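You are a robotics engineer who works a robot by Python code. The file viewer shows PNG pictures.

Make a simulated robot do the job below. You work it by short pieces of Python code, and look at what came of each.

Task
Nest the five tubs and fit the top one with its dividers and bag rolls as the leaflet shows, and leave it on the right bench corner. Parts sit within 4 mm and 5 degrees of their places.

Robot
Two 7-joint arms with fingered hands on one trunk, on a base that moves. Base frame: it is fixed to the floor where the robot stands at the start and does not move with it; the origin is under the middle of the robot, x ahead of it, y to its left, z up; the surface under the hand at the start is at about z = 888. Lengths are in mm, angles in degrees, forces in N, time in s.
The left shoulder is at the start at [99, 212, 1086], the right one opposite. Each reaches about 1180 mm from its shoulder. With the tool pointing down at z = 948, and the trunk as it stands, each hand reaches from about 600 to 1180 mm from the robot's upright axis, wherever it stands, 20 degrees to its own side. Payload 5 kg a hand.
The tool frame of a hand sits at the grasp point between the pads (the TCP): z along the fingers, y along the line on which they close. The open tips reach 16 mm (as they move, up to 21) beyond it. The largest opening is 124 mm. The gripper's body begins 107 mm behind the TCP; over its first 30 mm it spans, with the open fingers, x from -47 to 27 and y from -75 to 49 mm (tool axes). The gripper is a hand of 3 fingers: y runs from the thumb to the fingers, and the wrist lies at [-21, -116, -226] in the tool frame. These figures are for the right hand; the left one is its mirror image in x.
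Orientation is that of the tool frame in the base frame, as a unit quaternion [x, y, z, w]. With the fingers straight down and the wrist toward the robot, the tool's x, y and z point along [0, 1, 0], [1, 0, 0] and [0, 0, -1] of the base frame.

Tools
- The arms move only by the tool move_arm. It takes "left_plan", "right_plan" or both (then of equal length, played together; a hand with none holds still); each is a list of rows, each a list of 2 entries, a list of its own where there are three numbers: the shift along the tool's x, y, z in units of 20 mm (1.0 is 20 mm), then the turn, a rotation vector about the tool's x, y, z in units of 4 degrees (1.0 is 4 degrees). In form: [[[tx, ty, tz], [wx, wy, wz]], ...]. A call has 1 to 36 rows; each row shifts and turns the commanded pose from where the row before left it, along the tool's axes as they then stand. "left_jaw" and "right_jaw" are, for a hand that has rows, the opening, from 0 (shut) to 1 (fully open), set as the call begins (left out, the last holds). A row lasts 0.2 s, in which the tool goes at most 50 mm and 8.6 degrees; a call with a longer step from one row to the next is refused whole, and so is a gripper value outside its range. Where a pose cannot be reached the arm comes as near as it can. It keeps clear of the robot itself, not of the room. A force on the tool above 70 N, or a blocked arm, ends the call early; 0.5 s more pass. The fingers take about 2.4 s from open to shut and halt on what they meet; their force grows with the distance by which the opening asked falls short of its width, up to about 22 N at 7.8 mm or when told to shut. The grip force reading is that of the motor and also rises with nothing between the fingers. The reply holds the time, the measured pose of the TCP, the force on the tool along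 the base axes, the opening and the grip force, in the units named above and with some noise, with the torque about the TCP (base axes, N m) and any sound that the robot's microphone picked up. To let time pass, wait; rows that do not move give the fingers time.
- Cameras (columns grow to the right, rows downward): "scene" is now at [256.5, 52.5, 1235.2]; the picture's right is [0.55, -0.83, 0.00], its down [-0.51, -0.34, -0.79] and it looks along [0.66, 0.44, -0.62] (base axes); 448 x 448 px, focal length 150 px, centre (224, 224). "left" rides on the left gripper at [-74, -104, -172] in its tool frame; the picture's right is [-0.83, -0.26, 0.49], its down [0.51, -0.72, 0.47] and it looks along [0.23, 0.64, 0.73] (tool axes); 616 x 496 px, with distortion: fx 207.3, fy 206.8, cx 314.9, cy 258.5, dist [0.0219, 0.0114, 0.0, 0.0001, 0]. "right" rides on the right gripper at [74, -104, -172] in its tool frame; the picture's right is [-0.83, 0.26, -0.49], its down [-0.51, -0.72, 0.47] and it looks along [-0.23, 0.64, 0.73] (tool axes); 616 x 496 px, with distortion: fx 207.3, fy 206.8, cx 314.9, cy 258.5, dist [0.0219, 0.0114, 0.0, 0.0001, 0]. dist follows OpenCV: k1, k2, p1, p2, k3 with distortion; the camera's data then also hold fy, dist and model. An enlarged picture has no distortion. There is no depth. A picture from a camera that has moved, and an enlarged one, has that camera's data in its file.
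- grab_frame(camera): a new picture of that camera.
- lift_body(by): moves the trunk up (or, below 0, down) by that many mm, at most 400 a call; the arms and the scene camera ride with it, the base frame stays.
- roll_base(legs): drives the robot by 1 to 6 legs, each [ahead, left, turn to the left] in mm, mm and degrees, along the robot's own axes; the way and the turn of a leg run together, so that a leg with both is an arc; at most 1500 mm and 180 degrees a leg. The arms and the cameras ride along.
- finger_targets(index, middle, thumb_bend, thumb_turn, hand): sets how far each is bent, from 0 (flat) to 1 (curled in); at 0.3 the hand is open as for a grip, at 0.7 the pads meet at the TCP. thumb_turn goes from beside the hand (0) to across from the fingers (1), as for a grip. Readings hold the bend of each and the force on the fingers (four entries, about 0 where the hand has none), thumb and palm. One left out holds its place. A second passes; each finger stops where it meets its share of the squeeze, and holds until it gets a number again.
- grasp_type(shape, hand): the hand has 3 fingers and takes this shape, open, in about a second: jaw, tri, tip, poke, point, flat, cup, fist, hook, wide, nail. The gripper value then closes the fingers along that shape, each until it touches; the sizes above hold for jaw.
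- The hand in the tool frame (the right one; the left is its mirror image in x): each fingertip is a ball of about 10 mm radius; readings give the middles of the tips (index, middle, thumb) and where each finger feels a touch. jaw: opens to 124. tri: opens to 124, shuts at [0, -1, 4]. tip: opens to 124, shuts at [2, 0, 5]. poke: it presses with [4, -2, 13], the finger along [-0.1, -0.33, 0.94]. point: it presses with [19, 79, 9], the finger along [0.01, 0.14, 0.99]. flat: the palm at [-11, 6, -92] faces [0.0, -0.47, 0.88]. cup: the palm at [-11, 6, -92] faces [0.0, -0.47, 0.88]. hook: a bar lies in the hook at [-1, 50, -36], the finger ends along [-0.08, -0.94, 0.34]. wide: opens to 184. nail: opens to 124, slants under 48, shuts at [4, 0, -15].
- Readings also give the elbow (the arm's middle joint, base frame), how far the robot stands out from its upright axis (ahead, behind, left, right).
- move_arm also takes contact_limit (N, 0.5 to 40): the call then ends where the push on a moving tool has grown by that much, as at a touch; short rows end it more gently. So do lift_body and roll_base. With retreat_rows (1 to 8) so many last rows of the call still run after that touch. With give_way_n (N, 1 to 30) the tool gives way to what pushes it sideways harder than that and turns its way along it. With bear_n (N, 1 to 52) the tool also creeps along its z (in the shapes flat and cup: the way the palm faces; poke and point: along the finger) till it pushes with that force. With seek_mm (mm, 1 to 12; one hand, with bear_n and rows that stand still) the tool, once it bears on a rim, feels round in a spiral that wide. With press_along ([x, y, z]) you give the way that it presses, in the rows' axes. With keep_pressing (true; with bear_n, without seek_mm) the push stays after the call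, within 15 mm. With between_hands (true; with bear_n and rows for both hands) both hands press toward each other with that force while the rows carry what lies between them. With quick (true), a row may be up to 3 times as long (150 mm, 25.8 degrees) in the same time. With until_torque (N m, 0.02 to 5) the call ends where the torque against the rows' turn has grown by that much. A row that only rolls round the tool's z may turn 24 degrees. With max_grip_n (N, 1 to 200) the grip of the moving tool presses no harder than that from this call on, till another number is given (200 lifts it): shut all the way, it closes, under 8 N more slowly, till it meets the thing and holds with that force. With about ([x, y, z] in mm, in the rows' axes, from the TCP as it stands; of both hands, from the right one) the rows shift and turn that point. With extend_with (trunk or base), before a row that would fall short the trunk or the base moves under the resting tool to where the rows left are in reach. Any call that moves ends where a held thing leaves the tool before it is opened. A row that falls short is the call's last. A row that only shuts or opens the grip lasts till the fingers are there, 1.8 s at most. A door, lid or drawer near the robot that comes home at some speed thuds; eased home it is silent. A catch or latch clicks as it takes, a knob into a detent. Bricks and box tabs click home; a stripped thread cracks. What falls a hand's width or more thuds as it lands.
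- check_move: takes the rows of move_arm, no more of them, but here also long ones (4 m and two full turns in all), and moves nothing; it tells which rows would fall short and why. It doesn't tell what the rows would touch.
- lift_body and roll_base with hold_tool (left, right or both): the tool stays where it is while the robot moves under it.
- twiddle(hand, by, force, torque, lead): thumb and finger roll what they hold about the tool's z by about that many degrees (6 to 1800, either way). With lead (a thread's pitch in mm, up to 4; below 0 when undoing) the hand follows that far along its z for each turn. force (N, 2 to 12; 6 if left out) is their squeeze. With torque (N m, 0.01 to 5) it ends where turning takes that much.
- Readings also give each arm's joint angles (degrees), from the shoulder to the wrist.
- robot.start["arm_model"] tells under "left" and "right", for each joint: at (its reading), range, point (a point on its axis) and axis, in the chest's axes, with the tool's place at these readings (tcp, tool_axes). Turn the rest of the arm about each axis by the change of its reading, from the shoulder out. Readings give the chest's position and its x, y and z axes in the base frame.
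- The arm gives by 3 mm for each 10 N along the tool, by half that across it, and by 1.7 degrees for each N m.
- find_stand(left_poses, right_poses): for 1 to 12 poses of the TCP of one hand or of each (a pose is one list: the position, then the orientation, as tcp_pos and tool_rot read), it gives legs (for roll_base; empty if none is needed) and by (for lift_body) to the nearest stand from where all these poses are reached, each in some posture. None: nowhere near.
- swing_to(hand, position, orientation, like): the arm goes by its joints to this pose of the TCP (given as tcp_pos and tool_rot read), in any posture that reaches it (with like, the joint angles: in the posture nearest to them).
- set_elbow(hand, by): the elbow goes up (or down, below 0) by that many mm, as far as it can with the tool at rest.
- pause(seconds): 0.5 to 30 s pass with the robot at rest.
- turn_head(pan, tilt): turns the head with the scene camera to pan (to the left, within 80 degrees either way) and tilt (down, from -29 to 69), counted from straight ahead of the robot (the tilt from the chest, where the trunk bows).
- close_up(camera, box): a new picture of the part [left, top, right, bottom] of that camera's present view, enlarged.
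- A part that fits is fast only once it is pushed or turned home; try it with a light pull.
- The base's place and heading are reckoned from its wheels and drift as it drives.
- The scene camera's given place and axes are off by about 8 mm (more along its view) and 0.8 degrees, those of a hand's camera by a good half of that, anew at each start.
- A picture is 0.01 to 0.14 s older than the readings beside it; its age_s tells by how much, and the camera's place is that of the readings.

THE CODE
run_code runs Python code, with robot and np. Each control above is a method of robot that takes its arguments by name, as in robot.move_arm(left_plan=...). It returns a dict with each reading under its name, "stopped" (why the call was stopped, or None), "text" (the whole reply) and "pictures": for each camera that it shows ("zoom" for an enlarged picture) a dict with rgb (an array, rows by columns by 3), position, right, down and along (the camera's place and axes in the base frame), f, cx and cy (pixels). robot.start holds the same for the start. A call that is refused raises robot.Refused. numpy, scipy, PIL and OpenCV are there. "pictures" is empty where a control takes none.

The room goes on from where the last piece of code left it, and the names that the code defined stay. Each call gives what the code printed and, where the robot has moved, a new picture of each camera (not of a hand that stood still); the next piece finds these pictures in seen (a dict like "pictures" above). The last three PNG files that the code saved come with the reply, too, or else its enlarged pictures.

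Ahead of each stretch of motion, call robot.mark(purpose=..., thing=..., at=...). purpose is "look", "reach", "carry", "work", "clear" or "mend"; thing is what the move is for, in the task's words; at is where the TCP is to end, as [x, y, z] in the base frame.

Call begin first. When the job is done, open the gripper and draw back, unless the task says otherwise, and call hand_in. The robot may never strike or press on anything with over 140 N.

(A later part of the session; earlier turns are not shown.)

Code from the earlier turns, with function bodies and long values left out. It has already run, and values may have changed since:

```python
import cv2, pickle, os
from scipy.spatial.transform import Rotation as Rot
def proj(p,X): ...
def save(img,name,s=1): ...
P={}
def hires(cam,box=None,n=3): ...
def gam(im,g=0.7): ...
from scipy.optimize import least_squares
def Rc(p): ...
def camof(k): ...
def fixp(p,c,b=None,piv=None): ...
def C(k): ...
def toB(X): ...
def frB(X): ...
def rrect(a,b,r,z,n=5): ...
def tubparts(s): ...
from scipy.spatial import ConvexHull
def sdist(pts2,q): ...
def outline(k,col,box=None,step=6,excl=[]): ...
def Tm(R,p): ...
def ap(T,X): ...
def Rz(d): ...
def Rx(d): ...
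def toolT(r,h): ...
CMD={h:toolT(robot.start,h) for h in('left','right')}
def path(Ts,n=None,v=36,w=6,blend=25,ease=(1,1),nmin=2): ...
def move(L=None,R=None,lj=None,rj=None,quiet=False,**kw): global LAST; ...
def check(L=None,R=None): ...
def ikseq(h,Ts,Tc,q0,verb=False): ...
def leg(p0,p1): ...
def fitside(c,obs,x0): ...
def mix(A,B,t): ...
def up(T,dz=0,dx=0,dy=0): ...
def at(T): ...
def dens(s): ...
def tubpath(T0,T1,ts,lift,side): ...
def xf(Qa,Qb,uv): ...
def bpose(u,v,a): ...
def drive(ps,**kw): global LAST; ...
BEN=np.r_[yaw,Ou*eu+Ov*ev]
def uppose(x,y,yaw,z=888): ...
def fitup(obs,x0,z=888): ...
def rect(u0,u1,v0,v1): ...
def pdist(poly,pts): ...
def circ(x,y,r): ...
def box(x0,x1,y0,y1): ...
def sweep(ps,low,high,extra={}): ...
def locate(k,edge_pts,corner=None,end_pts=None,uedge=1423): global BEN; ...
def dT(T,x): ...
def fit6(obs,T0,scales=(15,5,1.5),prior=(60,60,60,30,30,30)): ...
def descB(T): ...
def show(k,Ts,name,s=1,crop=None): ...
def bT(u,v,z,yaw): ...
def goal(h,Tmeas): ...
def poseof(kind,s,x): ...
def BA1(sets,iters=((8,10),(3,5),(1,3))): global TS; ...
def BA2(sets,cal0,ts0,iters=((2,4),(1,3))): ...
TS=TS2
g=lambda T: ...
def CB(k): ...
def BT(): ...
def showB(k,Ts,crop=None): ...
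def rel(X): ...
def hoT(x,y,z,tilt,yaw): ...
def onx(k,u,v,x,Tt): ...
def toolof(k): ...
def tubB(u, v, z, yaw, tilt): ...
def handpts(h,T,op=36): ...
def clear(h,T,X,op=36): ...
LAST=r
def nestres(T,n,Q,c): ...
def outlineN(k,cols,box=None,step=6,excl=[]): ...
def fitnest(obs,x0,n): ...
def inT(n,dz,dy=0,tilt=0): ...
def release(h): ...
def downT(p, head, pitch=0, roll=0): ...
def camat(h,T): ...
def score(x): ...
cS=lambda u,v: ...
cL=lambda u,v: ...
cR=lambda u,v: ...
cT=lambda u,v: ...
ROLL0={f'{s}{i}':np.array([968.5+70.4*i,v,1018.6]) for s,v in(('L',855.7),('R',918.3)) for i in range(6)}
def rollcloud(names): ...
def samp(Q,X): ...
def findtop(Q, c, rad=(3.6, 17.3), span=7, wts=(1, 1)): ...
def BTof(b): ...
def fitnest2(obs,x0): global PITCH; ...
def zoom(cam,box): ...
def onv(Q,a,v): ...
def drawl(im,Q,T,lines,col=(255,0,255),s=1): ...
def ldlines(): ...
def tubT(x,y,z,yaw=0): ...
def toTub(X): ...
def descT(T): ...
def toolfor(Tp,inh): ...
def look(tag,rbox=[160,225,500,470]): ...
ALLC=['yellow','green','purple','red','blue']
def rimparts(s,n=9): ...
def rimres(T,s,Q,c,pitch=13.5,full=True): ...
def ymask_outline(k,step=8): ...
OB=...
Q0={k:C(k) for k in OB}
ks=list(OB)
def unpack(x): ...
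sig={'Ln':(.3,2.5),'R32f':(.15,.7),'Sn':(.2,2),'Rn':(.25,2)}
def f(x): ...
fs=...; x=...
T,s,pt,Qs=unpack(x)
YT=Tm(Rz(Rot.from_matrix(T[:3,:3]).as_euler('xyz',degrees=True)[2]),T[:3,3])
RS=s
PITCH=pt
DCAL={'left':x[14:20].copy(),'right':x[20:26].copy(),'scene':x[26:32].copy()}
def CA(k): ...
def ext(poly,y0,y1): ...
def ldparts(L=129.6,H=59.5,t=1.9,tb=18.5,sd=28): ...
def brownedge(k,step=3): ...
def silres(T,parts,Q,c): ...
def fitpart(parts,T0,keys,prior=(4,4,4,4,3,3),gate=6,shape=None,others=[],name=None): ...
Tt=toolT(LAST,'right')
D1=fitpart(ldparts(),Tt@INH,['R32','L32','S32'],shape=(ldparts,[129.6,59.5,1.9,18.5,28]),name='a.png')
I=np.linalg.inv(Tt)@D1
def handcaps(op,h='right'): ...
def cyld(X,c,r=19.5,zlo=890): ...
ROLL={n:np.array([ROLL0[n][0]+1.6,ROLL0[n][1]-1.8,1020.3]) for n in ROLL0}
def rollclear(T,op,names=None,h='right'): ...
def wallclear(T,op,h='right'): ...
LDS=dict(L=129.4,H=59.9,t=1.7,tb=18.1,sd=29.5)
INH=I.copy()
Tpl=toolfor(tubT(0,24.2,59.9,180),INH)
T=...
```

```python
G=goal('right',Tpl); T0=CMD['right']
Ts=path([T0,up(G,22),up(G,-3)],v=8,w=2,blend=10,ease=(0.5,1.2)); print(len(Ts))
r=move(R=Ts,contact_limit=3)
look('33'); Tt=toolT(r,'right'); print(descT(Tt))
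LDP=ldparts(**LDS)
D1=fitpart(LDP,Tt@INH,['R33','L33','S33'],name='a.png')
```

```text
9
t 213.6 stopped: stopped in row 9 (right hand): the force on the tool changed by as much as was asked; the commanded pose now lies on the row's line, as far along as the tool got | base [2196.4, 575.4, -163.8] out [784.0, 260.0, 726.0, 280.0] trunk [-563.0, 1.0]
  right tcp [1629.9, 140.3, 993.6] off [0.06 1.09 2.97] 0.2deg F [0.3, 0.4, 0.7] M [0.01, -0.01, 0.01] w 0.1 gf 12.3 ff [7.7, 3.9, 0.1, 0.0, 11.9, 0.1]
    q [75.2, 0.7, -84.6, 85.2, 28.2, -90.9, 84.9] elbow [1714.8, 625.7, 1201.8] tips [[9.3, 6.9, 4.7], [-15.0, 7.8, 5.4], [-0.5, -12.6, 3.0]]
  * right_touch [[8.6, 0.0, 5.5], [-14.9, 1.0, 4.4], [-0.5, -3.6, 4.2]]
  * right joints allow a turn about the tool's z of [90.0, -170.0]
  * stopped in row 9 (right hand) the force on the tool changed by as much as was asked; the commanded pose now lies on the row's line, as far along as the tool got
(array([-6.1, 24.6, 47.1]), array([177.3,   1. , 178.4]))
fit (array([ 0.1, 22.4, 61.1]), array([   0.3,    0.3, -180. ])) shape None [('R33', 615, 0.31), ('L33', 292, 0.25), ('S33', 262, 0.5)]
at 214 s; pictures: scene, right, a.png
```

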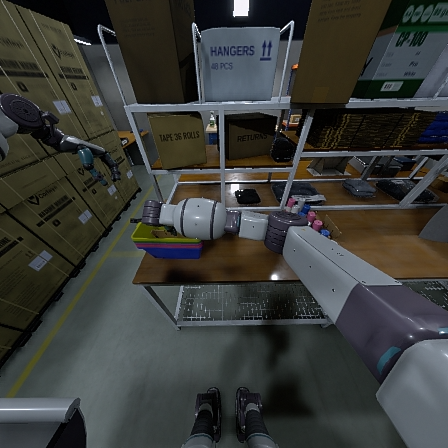

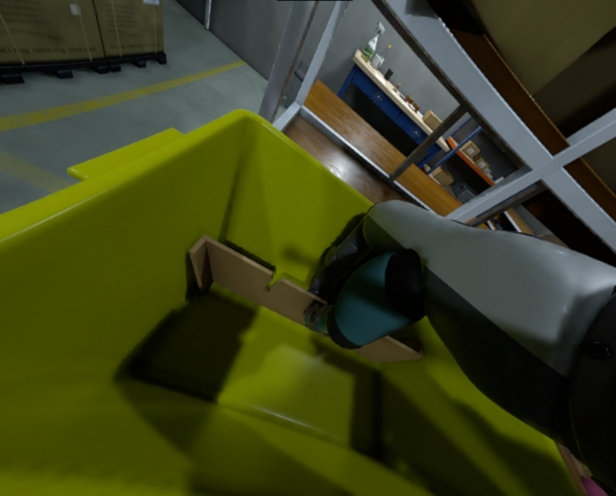

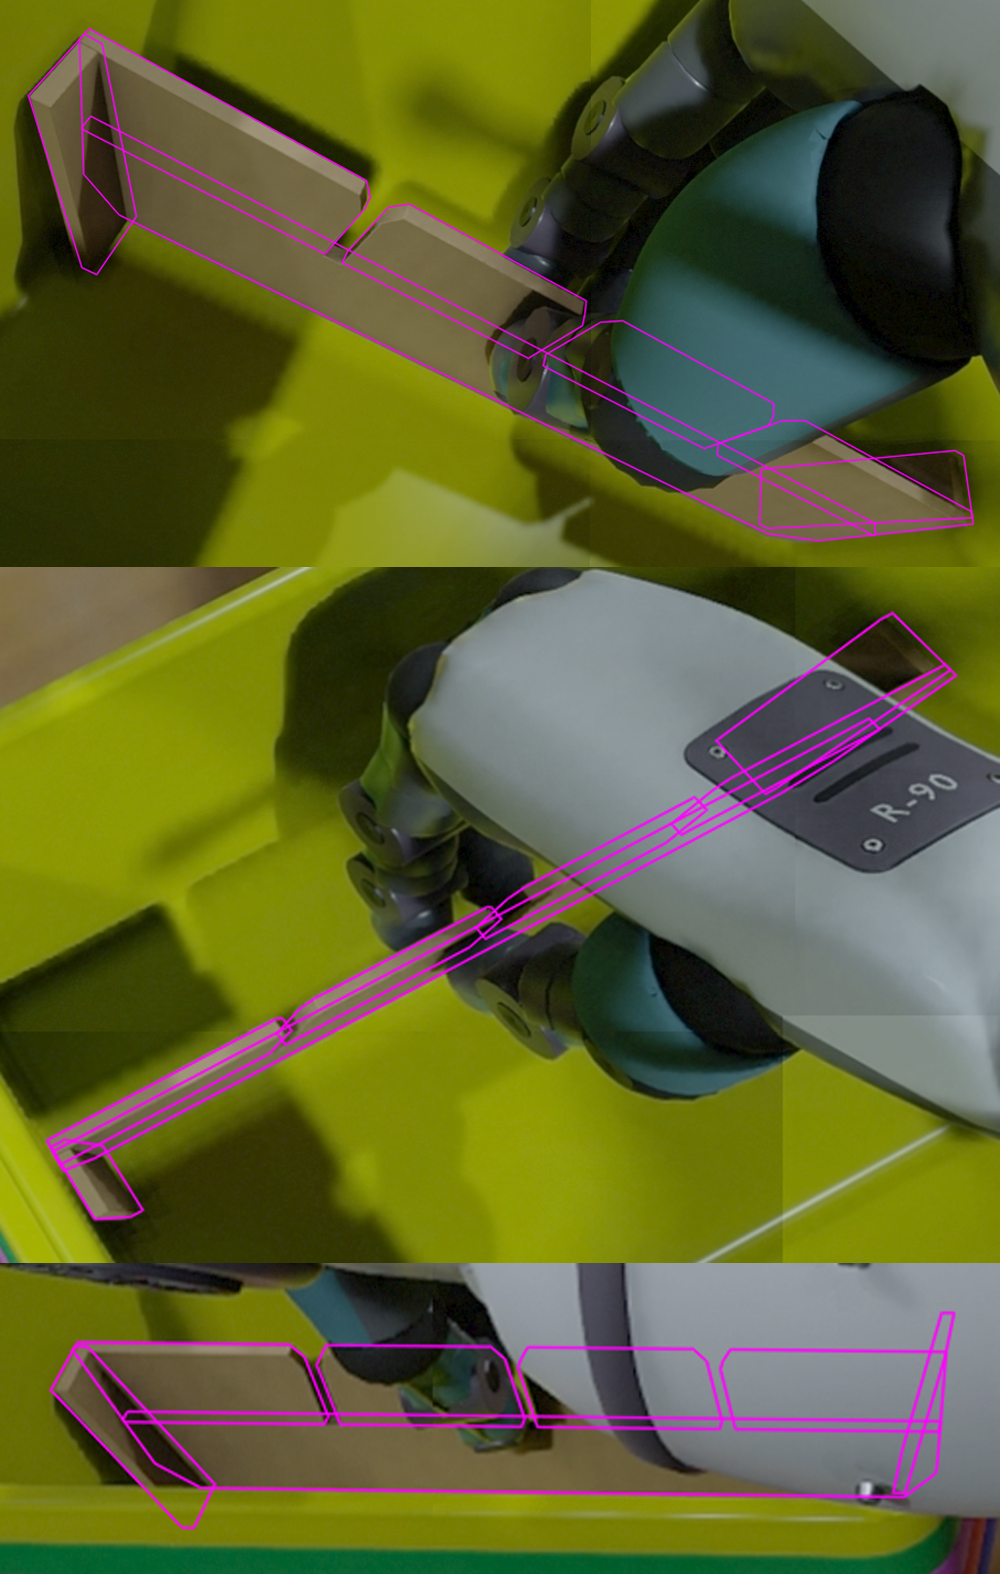

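```python
ANC={}
def CA(k): return ANC[k] if k in ANC else fixp(C(k),DCAL[camof(k)])
def anch(k,sg=(.15,1.2),gate=4,verbose=True):
    ANC.pop(k,None); Q=CA(k); full=camof(k)=='scene'
    c=outlineN(k,ALLC,None,4) if full else outline(k,'yellow',None,6)
    sc=np.linalg.norm(Q['position']-ap(YT,[0,0,130]))/Q['f']
    c=c[np.abs(rimres(YT,RS,Q,c,PITCH,full))*sc<gate]
    def f(x):
        o=rimres(YT,RS,fixp(Q,x),c,PITCH,full)*sc/np.sqrt(max(len(c),40)/40)
        return np.r_[np.sign(o)*np.sqrt(np.log1p((o/fs)**2))*fs/0.2,x/np.repeat(sg,3)]
    x=np.zeros(6)
    for fs in(1,0.15): x=least_squares(f,x).x
    ANC[k]=fixp(Q,x); c0=ap(YT,[0,0,60]); 
    # shift of the tub's middle as this picture sees it
    d=ap(np.linalg.inv(YT),Q['position']+Rc(Q)@Rc(ANC[k]).T@(c0-ANC[k]['position']))-[0,0,60]
    if verbose: print(k,len(c),'tub seen shifted by',np.round(d,1),'res',round(float(np.median(np.abs(rimres(YT,RS,ANC[k],c,PITCH,full)))*sc),2))
    return d
P['R33f']=hires('right',None,3)
for k in('L32','S32','R32f','L33','S33','R33f'): anch(k)
for ks_ in(['L33'],['R33f'],['L33','S33'],['L33','R33f'],['L33','S33','R33f']): D1=fitpart(LDP,Tt@INH,ks_,prior=(2,2,1,1,1,1))
```

```text
L32 324 tub seen shifted by [-0.3  0.1  0.4] res 0.15
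S32 290 tub seen shifted by [-0.2  0.1 -0. ] res 0.23
R32f 329 tub seen shifted by [-0.  0.  0.] res 0.15
L33 333 tub seen shifted by [-0.2  0.1  0.5] res 0.17
S33 241 tub seen shifted by [-0.5  0.4 -0.4] res 0.24
R33f 236 tub seen shifted by [-0.2 -0.2  0.2] res 0.07
fit (array([-0.2, 22.5, 59.3]), array([   0.4,   -0.4, -179.9])) shape None [('L33', 292, 0.22)]
fit (array([ 0.4, 22.5, 60. ]), array([   0.2,   -0.3, -179.8])) shape None [('R33f', 496, 0.17)]
fit (array([-0.1, 22.3, 61.7]), array([   0.3,    0.4, -180. ])) shape None [('L33', 292, 0.24), ('S33', 262, 0.34)]
fit (array([ 0.3, 22.5, 60. ]), array([   0.3,   -0.2, -179.9])) shape None [('L33', 292, 0.26), ('R33f', 496, 0.19)]
fit (array([ 0.3, 22.3, 61.3]), array([   0.3,    0.3, -179.9])) shape None [('L33', 292, 0.24), ('S33', 262, 0.42), ('R33f', 496, 0.28)]
at 214 s; pictures: 796_zoom.png, 797_zoom.png, 798_zoom.png
```

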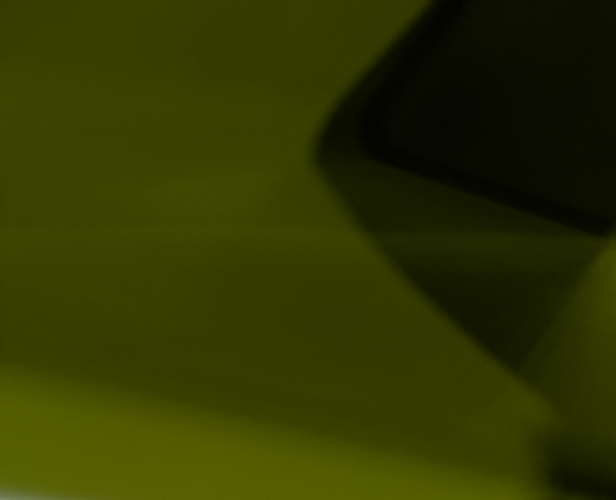

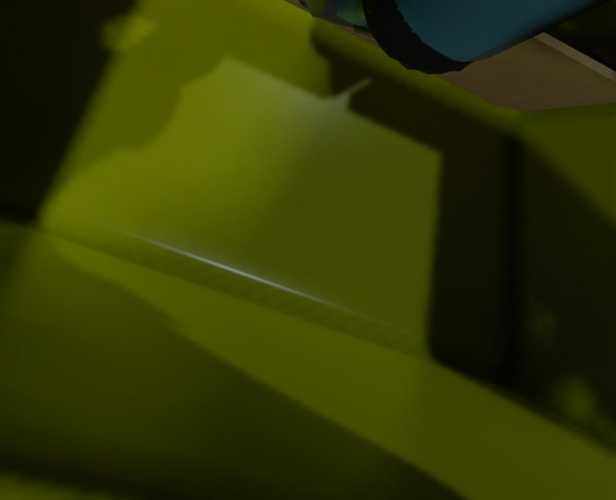

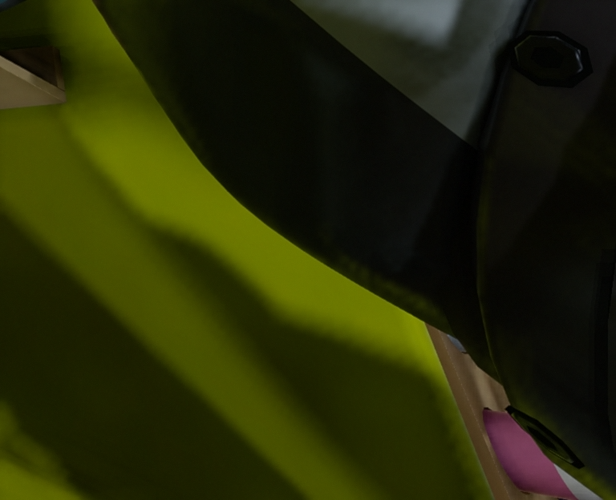

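```python
def tshift(T,dx=0,dy=0,dz=0): T=T.copy(); T[:3,3]+=YT[:3,:3]@[dx,dy,dz]; return T
T0=CMD['right']; T1=tshift(T0,0,1.7,0.2)
r=move(R=[tshift(T0,0,1.0,0.6),T1])
robot.mark(purpose='clear',thing='long divider',at=at(up(T1,120)))
r=move(R=[T1],rj=10/184)
P['L34']=hires('left',[345,220,605,425],2); P['R34']=hires('right',[160,225,500,470],2); anch('L34')
D1=fitpart(LDP,tubT(0,24,60,180),['L34','R34'],prior=(2,2,1,2,1,1),name='a.png'); print(descT(toolT(r,'right')))
```

```text
t 214.2 stopped: None | base [2196.4, 575.4, -163.8] out [784.0, 260.0, 726.0, 280.0] trunk [-563.0, 1.0]
  right tcp [1629.1, 139.2, 994.2] off [ 0.85 -0.69  0.4 ] 0.0deg F [-0.6, 0.0, -0.7] M [-0.02, 0.0, 0.03] w 0.1 gf 11.6 ff [7.7, 3.9, 0.1, 0.0, 11.7, 0.1]
    q [75.3, 0.7, -84.5, 84.9, 28.2, -90.8, 84.7] elbow [1714.8, 625.7, 1201.8] tips [[9.3, 6.9, 4.7], [-15.0, 7.8, 5.4], [-0.5, -12.6, 3.0]]
  * right_touch [[9.4, 0.4, 5.2], [-15.2, 1.4, 3.5], [0.1, -4.2, 3.6]]
  * right joints allow a turn about the tool's z of [90.0, -170.0]
t 215.4 stopped: None | base [2196.4, 575.4, -163.8] out [784.0, 260.0, 726.0, 280.0] trunk [-563.0, 1.0]
  right tcp [1629.4, 139.1, 994.4] off [ 1.15 -0.79  0.6 ] 0.0deg F [0.5, 0.9, -0.1] M [0.0, -0.01, -0.02] w 9.6 gf 0.0 ff [0.1, 0.1, 0.0, 0.0, 0.0, 0.1]
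    q [75.3, 0.7, -84.5, 84.9, 28.2, -90.8, 84.7] elbow [1714.8, 625.7, 1201.8] tips [[9.5, 14.1, 4.5], [-15.0, 13.6, 5.1], [-0.2, -17.2, 2.9]]
  * left_mean force [0.02, 0.07, 0.3]
  * right_mean force [0.22, -0.07, -0.14]
  * right joints allow a turn about the tool's z of [90.0, -170.0]
L34 325 tub seen shifted by [-0.2  0.2  0.4] res 0.17
fit (array([ 0.1, 23.8, 59.5]), array([ -0.2,  -0.5, 179.9])) shape None [('L34', 307, 0.27), ('R34', 522, 0.17)]
(array([-7.2, 25.4, 47.9]), array([177.3,   1. , 178.4]))
at 215 s; pictures: scene, right, a.png
```

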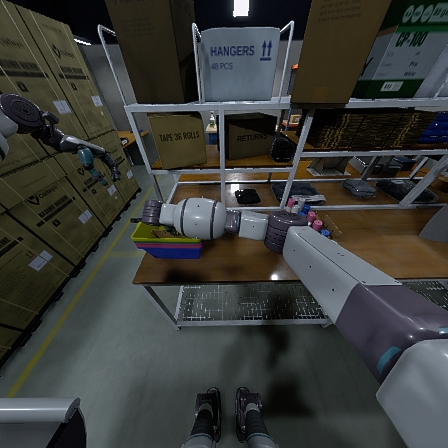

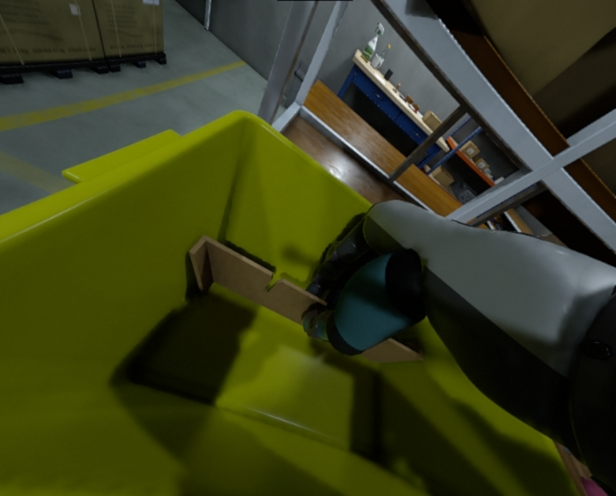

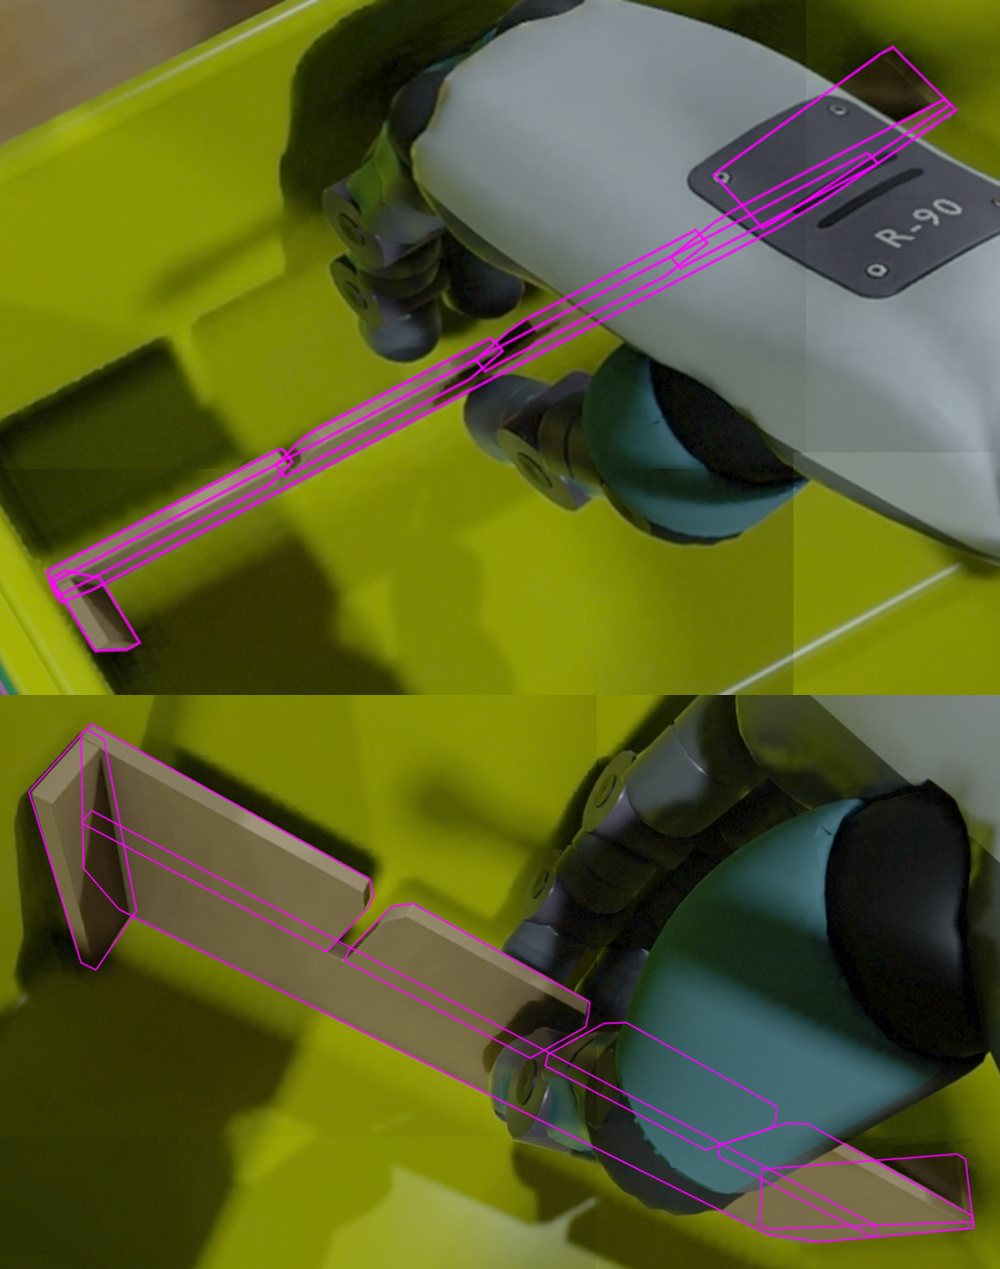

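```python
DV={'B':D1}
TA=downT([1230,979.8,950],90,5); T0=CMD['right']
way=[T0,up(T0,135),mix(downT([1225,420,1140],10),up(T0,140),0.3),downT([1230,930,1095],84,5),up(TA,130),up(TA,88)]
way=[T0,up(T0,140),downT([1215,380,1140],12),downT([1230,960,1100],88,5),up(TA,88)]
Ts=path(way,v=44,w=7,blend=45,ease=(1.3,1.2)); print(len(Ts),check(R=Ts))
print([min(wallclear(T,10).values()) for T in Ts[:12]],[min(rollclear(T,10).values()) for T in Ts[-10:]])
print([np.round(descT(T)[0],1) for T in Ts[:4]])
robot.mark(purpose='reach',thing='long divider',at=at(TA))
r=move(R=Ts)
P['R35']=hires('right',[160,150,500,470],3); P['S35']=hires('scene',[280,190,370,270],2)
print(descB(toolT(r,'right')))
DA=bT(1234.5,978.9,955.3,0)
im=drawl(gam(P['R35'],0.55).copy(),CA('R35'),DA,ldlines())
for n in ROLL: cv2.drawMarker(im,tuple(np.round(proj(CA('R35'),frB(ROLL[n]))[0]).astype(int)),(0,255,0),0,12,1)
save(im,'a.png')
im=drawl(gam(P['S35'],0.55).copy(),CA('S35'),DA,ldlines())
for n in ROLL: cv2.drawMarker(im,tuple(np.round(proj(CA('S35'),frB(ROLL[n]))[0]).astype(int)),(0,255,0),0,12,1)
save(im,'b.png')
```

```text
26 every row is in reach
right fingertips at the last pose, as now bent (base frame): [[1441.0, 905.0, 1038.0], [1418.0, 898.0, 1038.0], [1424.0, 932.0, 1037.0]]
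[1.8, 5.5, 14.7, 34.7, 55.5, 62.1, 55.8, 45.3, 47.7, 68.4, 100.9, 138.2] [135.1, 102.2, 79.8, 72.7, 69.9, 67.0, 50.8, 33.5, 24.6, 23.3]
[array([-6.1, 26.3, 54.3]), array([-6.1, 26.3, 75.2]), array([ -6.1,  26.3, 110. ]), array([ -5.4,  26.3, 152.8])]
t 221.1 stopped: None | base [2196.4, 575.4, -163.8] out [784.0, 260.0, 726.0, 775.0] trunk [-563.0, 1.0]
  right tcp [1428.7, 915.7, 1041.7] off [ 1.22 -1.07  3.7 ] 0.3deg F [-0.1, -0.9, -0.4] M [0.0, -0.04, -0.03] w 9.6 gf 0.1 ff [0.0, 0.0, 0.0, 0.0, 0.1, 0.0]
    q [67.0, 63.3, -57.6, 64.8, 118.0, -90.5, -92.5] elbow [1809.0, 1113.9, 1275.5] tips [[8.9, 15.4, 6.0], [-15.0, 13.6, 5.1], [0.5, -16.2, 2.5]]
  * right joints allow a turn about the tool's z of [250.0, -90.0]
(array([1230.86,  978.43, 1041.7 ]), array([175.06,   0.25,  -0.1 ]))
at 221 s; pictures: scene, right, a.png, b.png
```

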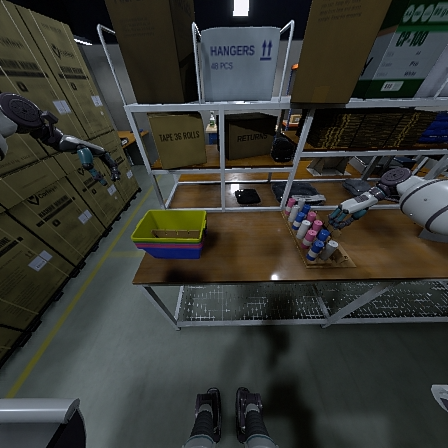

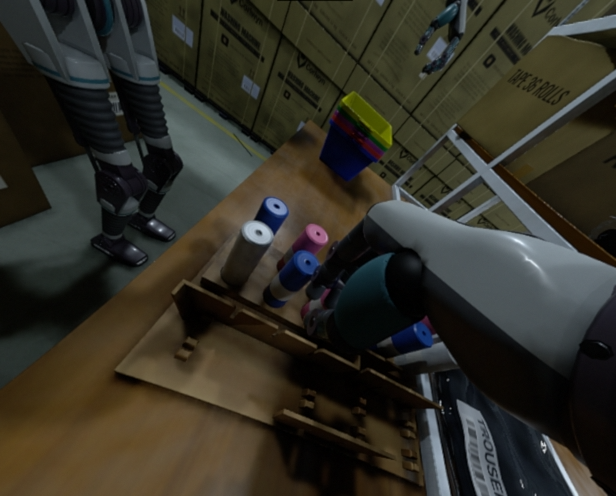

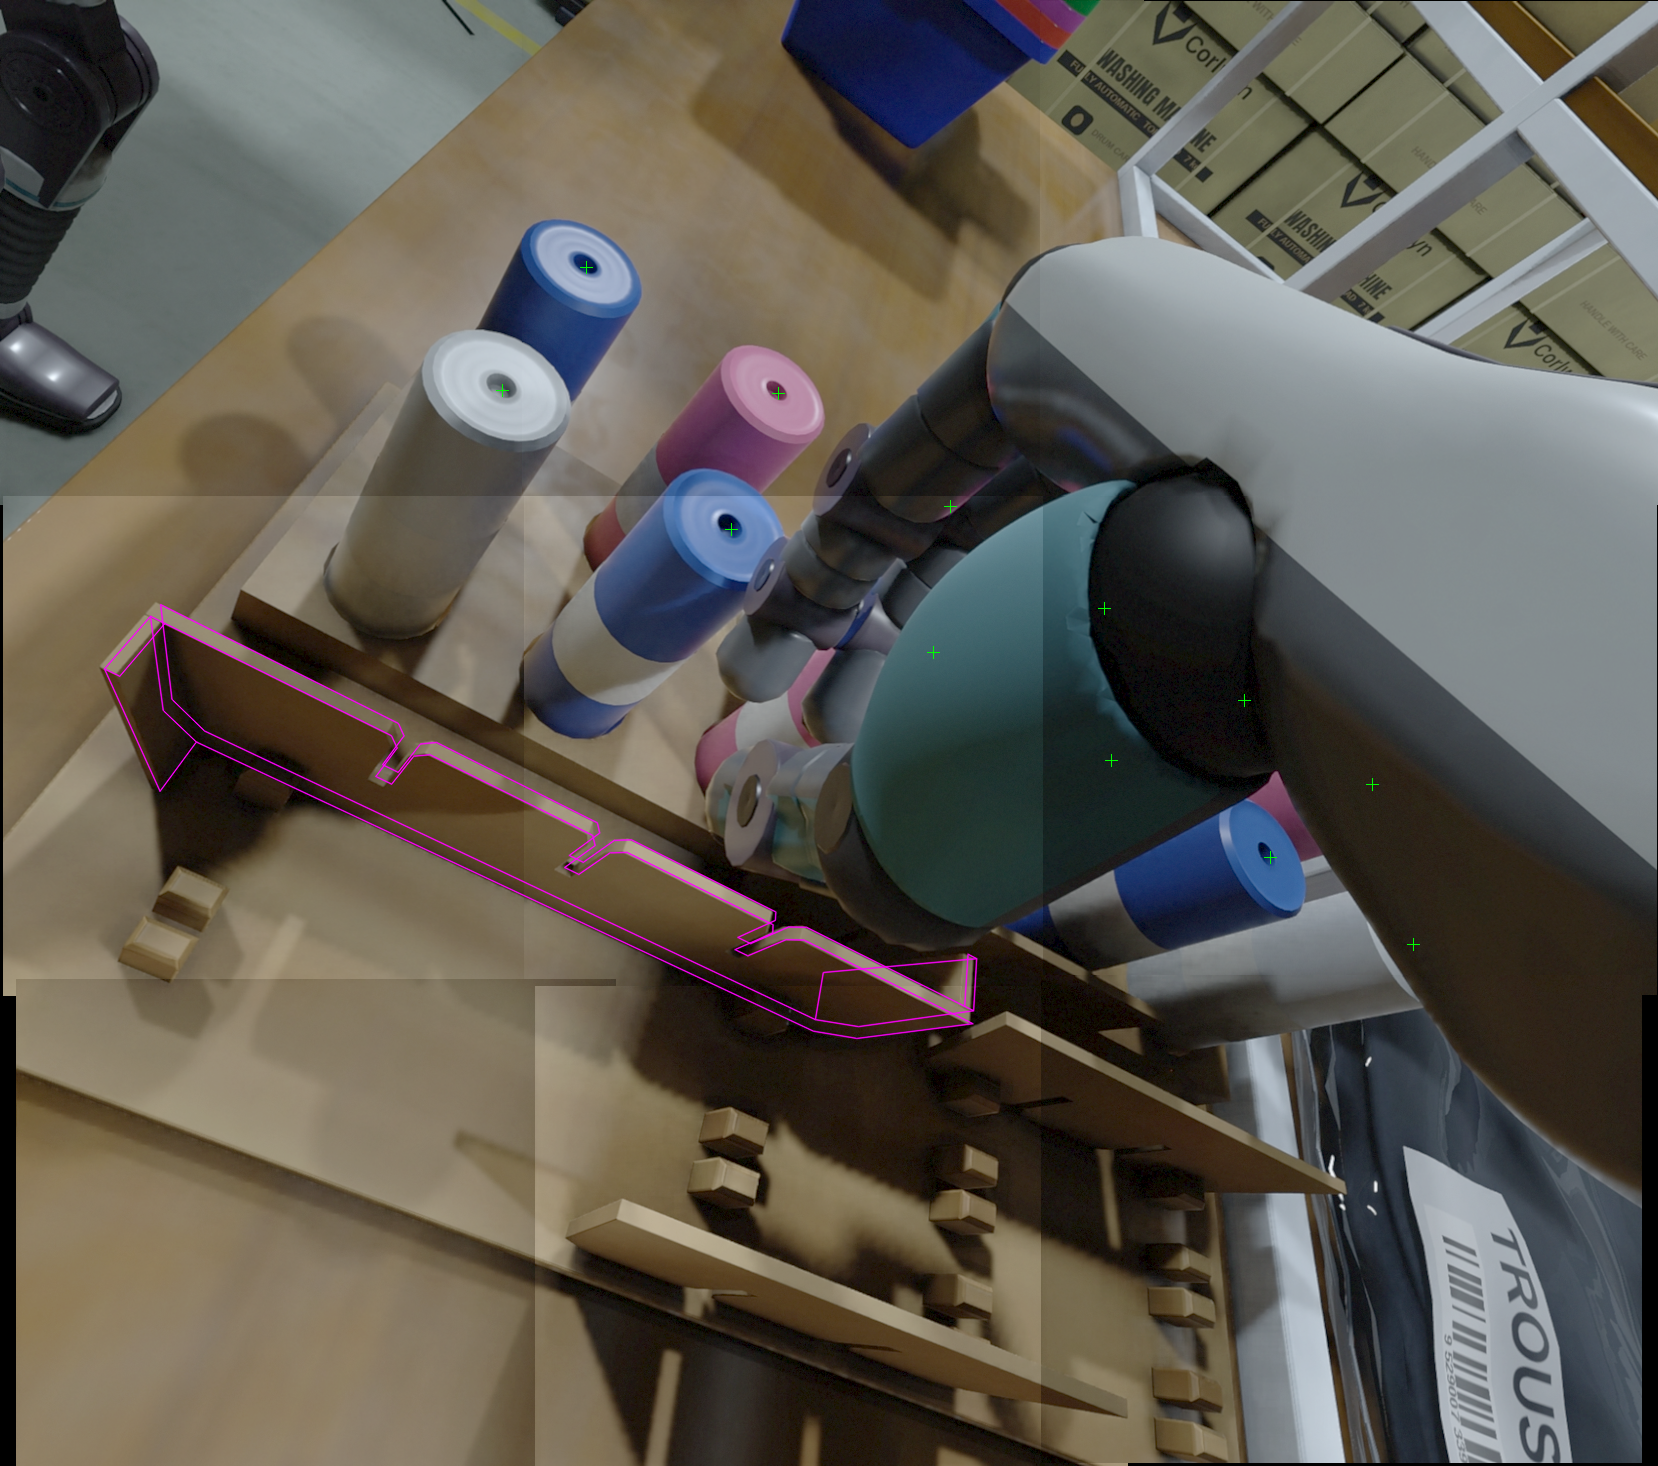

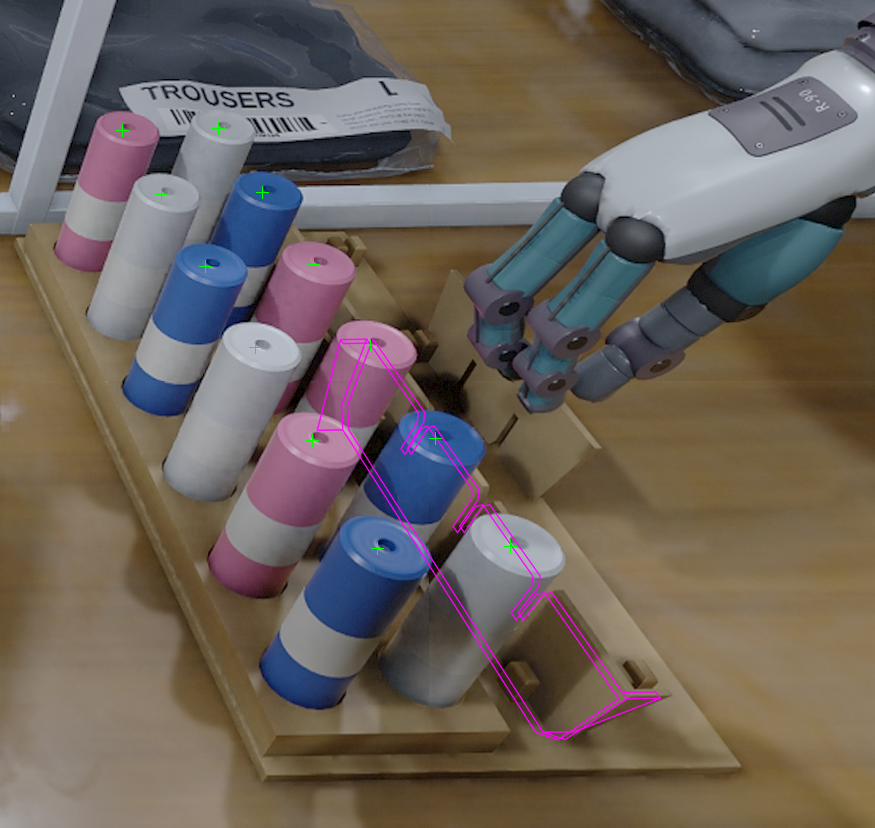

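```python
TA=downT([1230.8,979.6,950],90,5); G=goal('right',TA)
r=move(R=path([CMD['right'],G],v=20,ease=(1,1.3)))
print(descB(toolT(r,'right')))
ok=max(r['right_finger forces'])<1
if ok:
    r=move(R=[G],rj=0)
    print(descB(toolT(r,'right')))
P['R36']=hires('right',[160,150,500,470],2); save(drawl(gam(P['R36'],0.55).copy(),CA('R36'),bT(1235.4,978.9,955.3,0),ldlines()),'a.png')
```

```text
t 223.1 stopped: None | base [2196.4, 575.4, -163.8] out [784.0, 260.0, 726.0, 773.0] trunk [-563.0, 1.0]
  right tcp [1428.8, 917.8, 948.7] off [ 1.69 -0.07  2.41] 0.2deg F [-0.4, 0.5, -0.2] M [-0.01, -0.01, 0.01] w 9.6 gf 0.0 ff [0.1, 0.1, 0.0, 0.0, 0.1, 0.0]
    q [61.8, 59.3, -59.0, 58.3, 117.2, -86.8, -99.3] elbow [1800.8, 1090.8, 1241.3] tips [[8.9, 15.4, 6.0], [-15.0, 13.6, 5.1], [0.5, -16.2, 2.5]]
  * right joints allow a turn about the tool's z of [250.0, -80.0]
(array([1231.55,  980.42,  948.7 ]), array([175.1 ,  -0.22,  -0.08]))
t 224.4 stopped: None | base [2196.4, 575.4, -163.8] out [784.0, 260.0, 726.0, 773.0] trunk [-563.0, 1.0]
  right tcp [1428.8, 917.8, 949.0] off [ 1.69 -0.07  2.71] 0.2deg F [0.3, 0.2, -0.3] M [-0.02, 0.01, -0.02] w 2.0 gf 12.3 ff [7.3, 3.3, 0.0, 0.0, 10.3, 0.0]
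    q [61.8, 59.3, -59.0, 58.3, 117.2, -86.8, -99.2] elbow [1800.8, 1090.8, 1241.3] tips [[8.2, 7.8, 3.6], [-17.1, 8.5, 4.4], [0.1, -11.2, 2.9]]
  * left_mean force [0.06, 0.02, 0.02]
  * right_mean force [-0.1, -0.16, 0.15]
  * right_touch [[8.3, 1.1, 3.7], [-15.9, 1.3, 3.5], [0.3, -3.4, 3.1]]
  * right joints allow a turn about the tool's z of [250.0, -80.0]
(array([1231.55,  980.42,  949.  ]), array([175.1 ,  -0.22,  -0.08]))
at 224 s; pictures: scene, right, a.png
```

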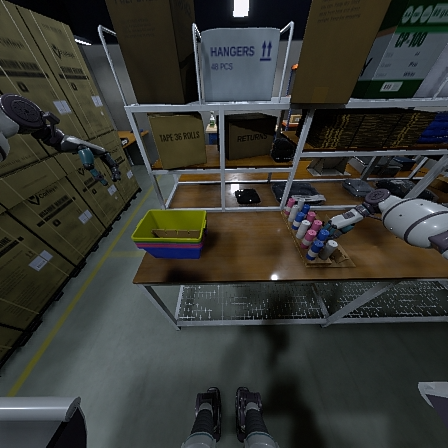

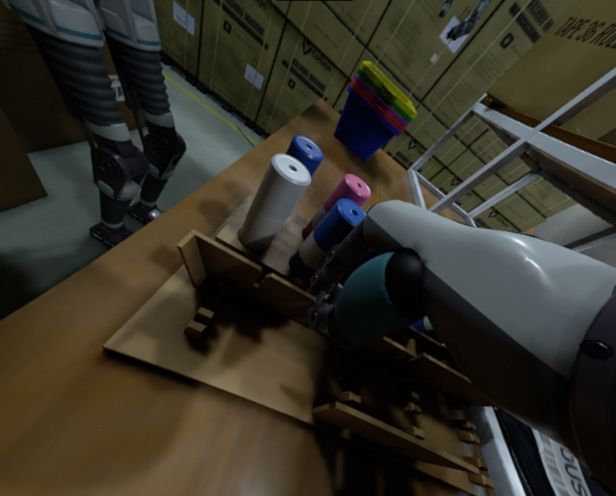

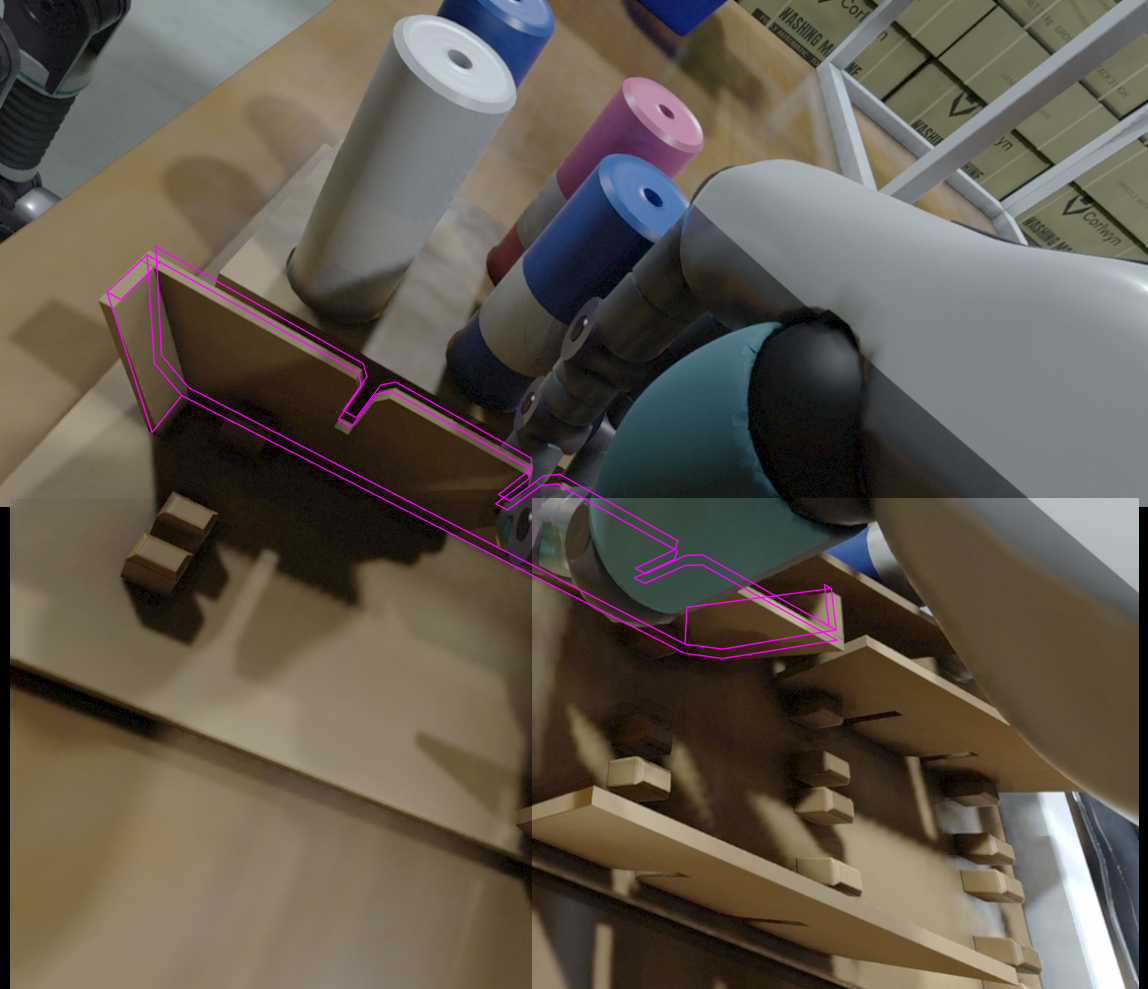

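```python
Tt=toolT(LAST,'right')
INH=Tm(Rx(180)@Rx(3),[3.6,-0.2,-8.5])
Tpl=toolfor(tubT(0,-24.2,59.9,180),INH); print(descT(Tpl),wallclear(Tpl,8))
def bsh(T,du=0,dv=0,dz=0): T=T.copy(); T[:3,3]+=Rz(BEN[0])@[du,dv,dz]; return T
T0=CMD['right']; Tpre=up(Tpl,32)
way=[T0,up(T0,22),bsh(T0,0,6,60),bsh(T0,0,6,145),downT([1238,880,1135],74,3),mix(downT([1240,400,1165],10,3),up(Tpl,170),0.3),up(Tpl,170),Tpre]
Ts=path(way,v=42,w=7,blend=32,ease=(1.8,1.3)); print(len(Ts),check(R=Ts))
dv=np.vstack([np.linspace(a,b,8) for l in ldlines() for a,b in zip(l[:-1],l[1:])])
print([round(float(min(cyld(toB(ap(T@INH,dv)),ROLL[n]).min() for n in ROLL))) for T in Ts[:14]]); print([min(rollclear(T,0).values()) for T in Ts[:10]],[min(wallclear(T,0).values()) for T in Ts[-10:]])
robot.mark(purpose='carry',thing='long divider',at=at(Tpl))
r=move(R=Ts)
look('37'); anch('L37'); Tt=toolT(r,'right'); print(descT(Tt))
D2=fitpart(LDP,Tt@INH,['R37','L37'],others=[(DV['B'],LDP)],name='a.png')
I=np.linalg.inv(Tt)@D2; print(I[:3,3],Rot.from_matrix(Rx(180).T@I[:3,:3]).as_euler('xyz',degrees=True))
save(gam(P['L37'],0.6),'b.png')
```

```text
(array([  3.6, -23.6,  51.4]), array([177.,   0., 180.])) {'i': 57.6, 'm': 50.8, 't': 6.2, 'e': 5.7, 'p': 37.7, 'w': 29.2, 'c': 72.0}
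31 every row is in reach
right fingertips at the last pose, as now bent (base frame): [[1669.0, 151.0, 1027.0], [1662.0, 174.0, 1028.0], [1685.0, 163.0, 1027.0]]
[27, 27, 30, 32, 33, 33, 40, 55, 64, 67, 71, 82, 101, 127]
[8.4, 8.7, 12.3, 25.6, 46.1, 64.5, 76.3, 91.0, 100.6, 103.5] [72.9, 75.5, 91.3, 94.3, 80.3, 55.1, 34.5, 21.9, 13.7, 11.9]
t 231.1 stopped: None | base [2196.4, 575.4, -163.8] out [784.0, 260.0, 726.0, 289.0] trunk [-563.0, 1.0]
  right tcp [1675.2, 160.1, 1030.8] off [ 0.92 -1.23  0.89] 0.4deg F [-0.3, 0.2, -0.6] M [0.02, -0.02, -0.02] w 1.8 gf 12.5 ff [7.0, 3.5, 0.0, 0.0, 10.5, 0.0]
    q [79.1, 3.4, -87.0, 95.3, 32.1, -94.8, 90.0] elbow [1696.3, 642.1, 1232.7] tips [[9.1, 7.4, 3.4], [-15.3, 9.1, 5.1], [-0.9, -10.7, 2.8]]
  * right_touch [[9.5, 0.4, 3.6], [-15.6, 2.1, 4.1], [-0.5, -3.2, 2.5]]
  * right joints allow a turn about the tool's z of [90.0, -240.0]
L37 369 tub seen shifted by [-0.4  0.   0.6] res 0.16
(array([  2.2, -24.2,  84.3]), array([ 176.7,    0.2, -179.9]))
fit (array([ -1. , -24.9,  91.9]), array([   1. ,   -1.1, -176.4])) shape None [('R37', 177, 0.13), ('L37', 233, 0.27)]
[ 3.18 -0.34 -7.62] [ 4.34 -1.49  3.35]
at 231 s; pictures: scene, right, a.png, b.png
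```

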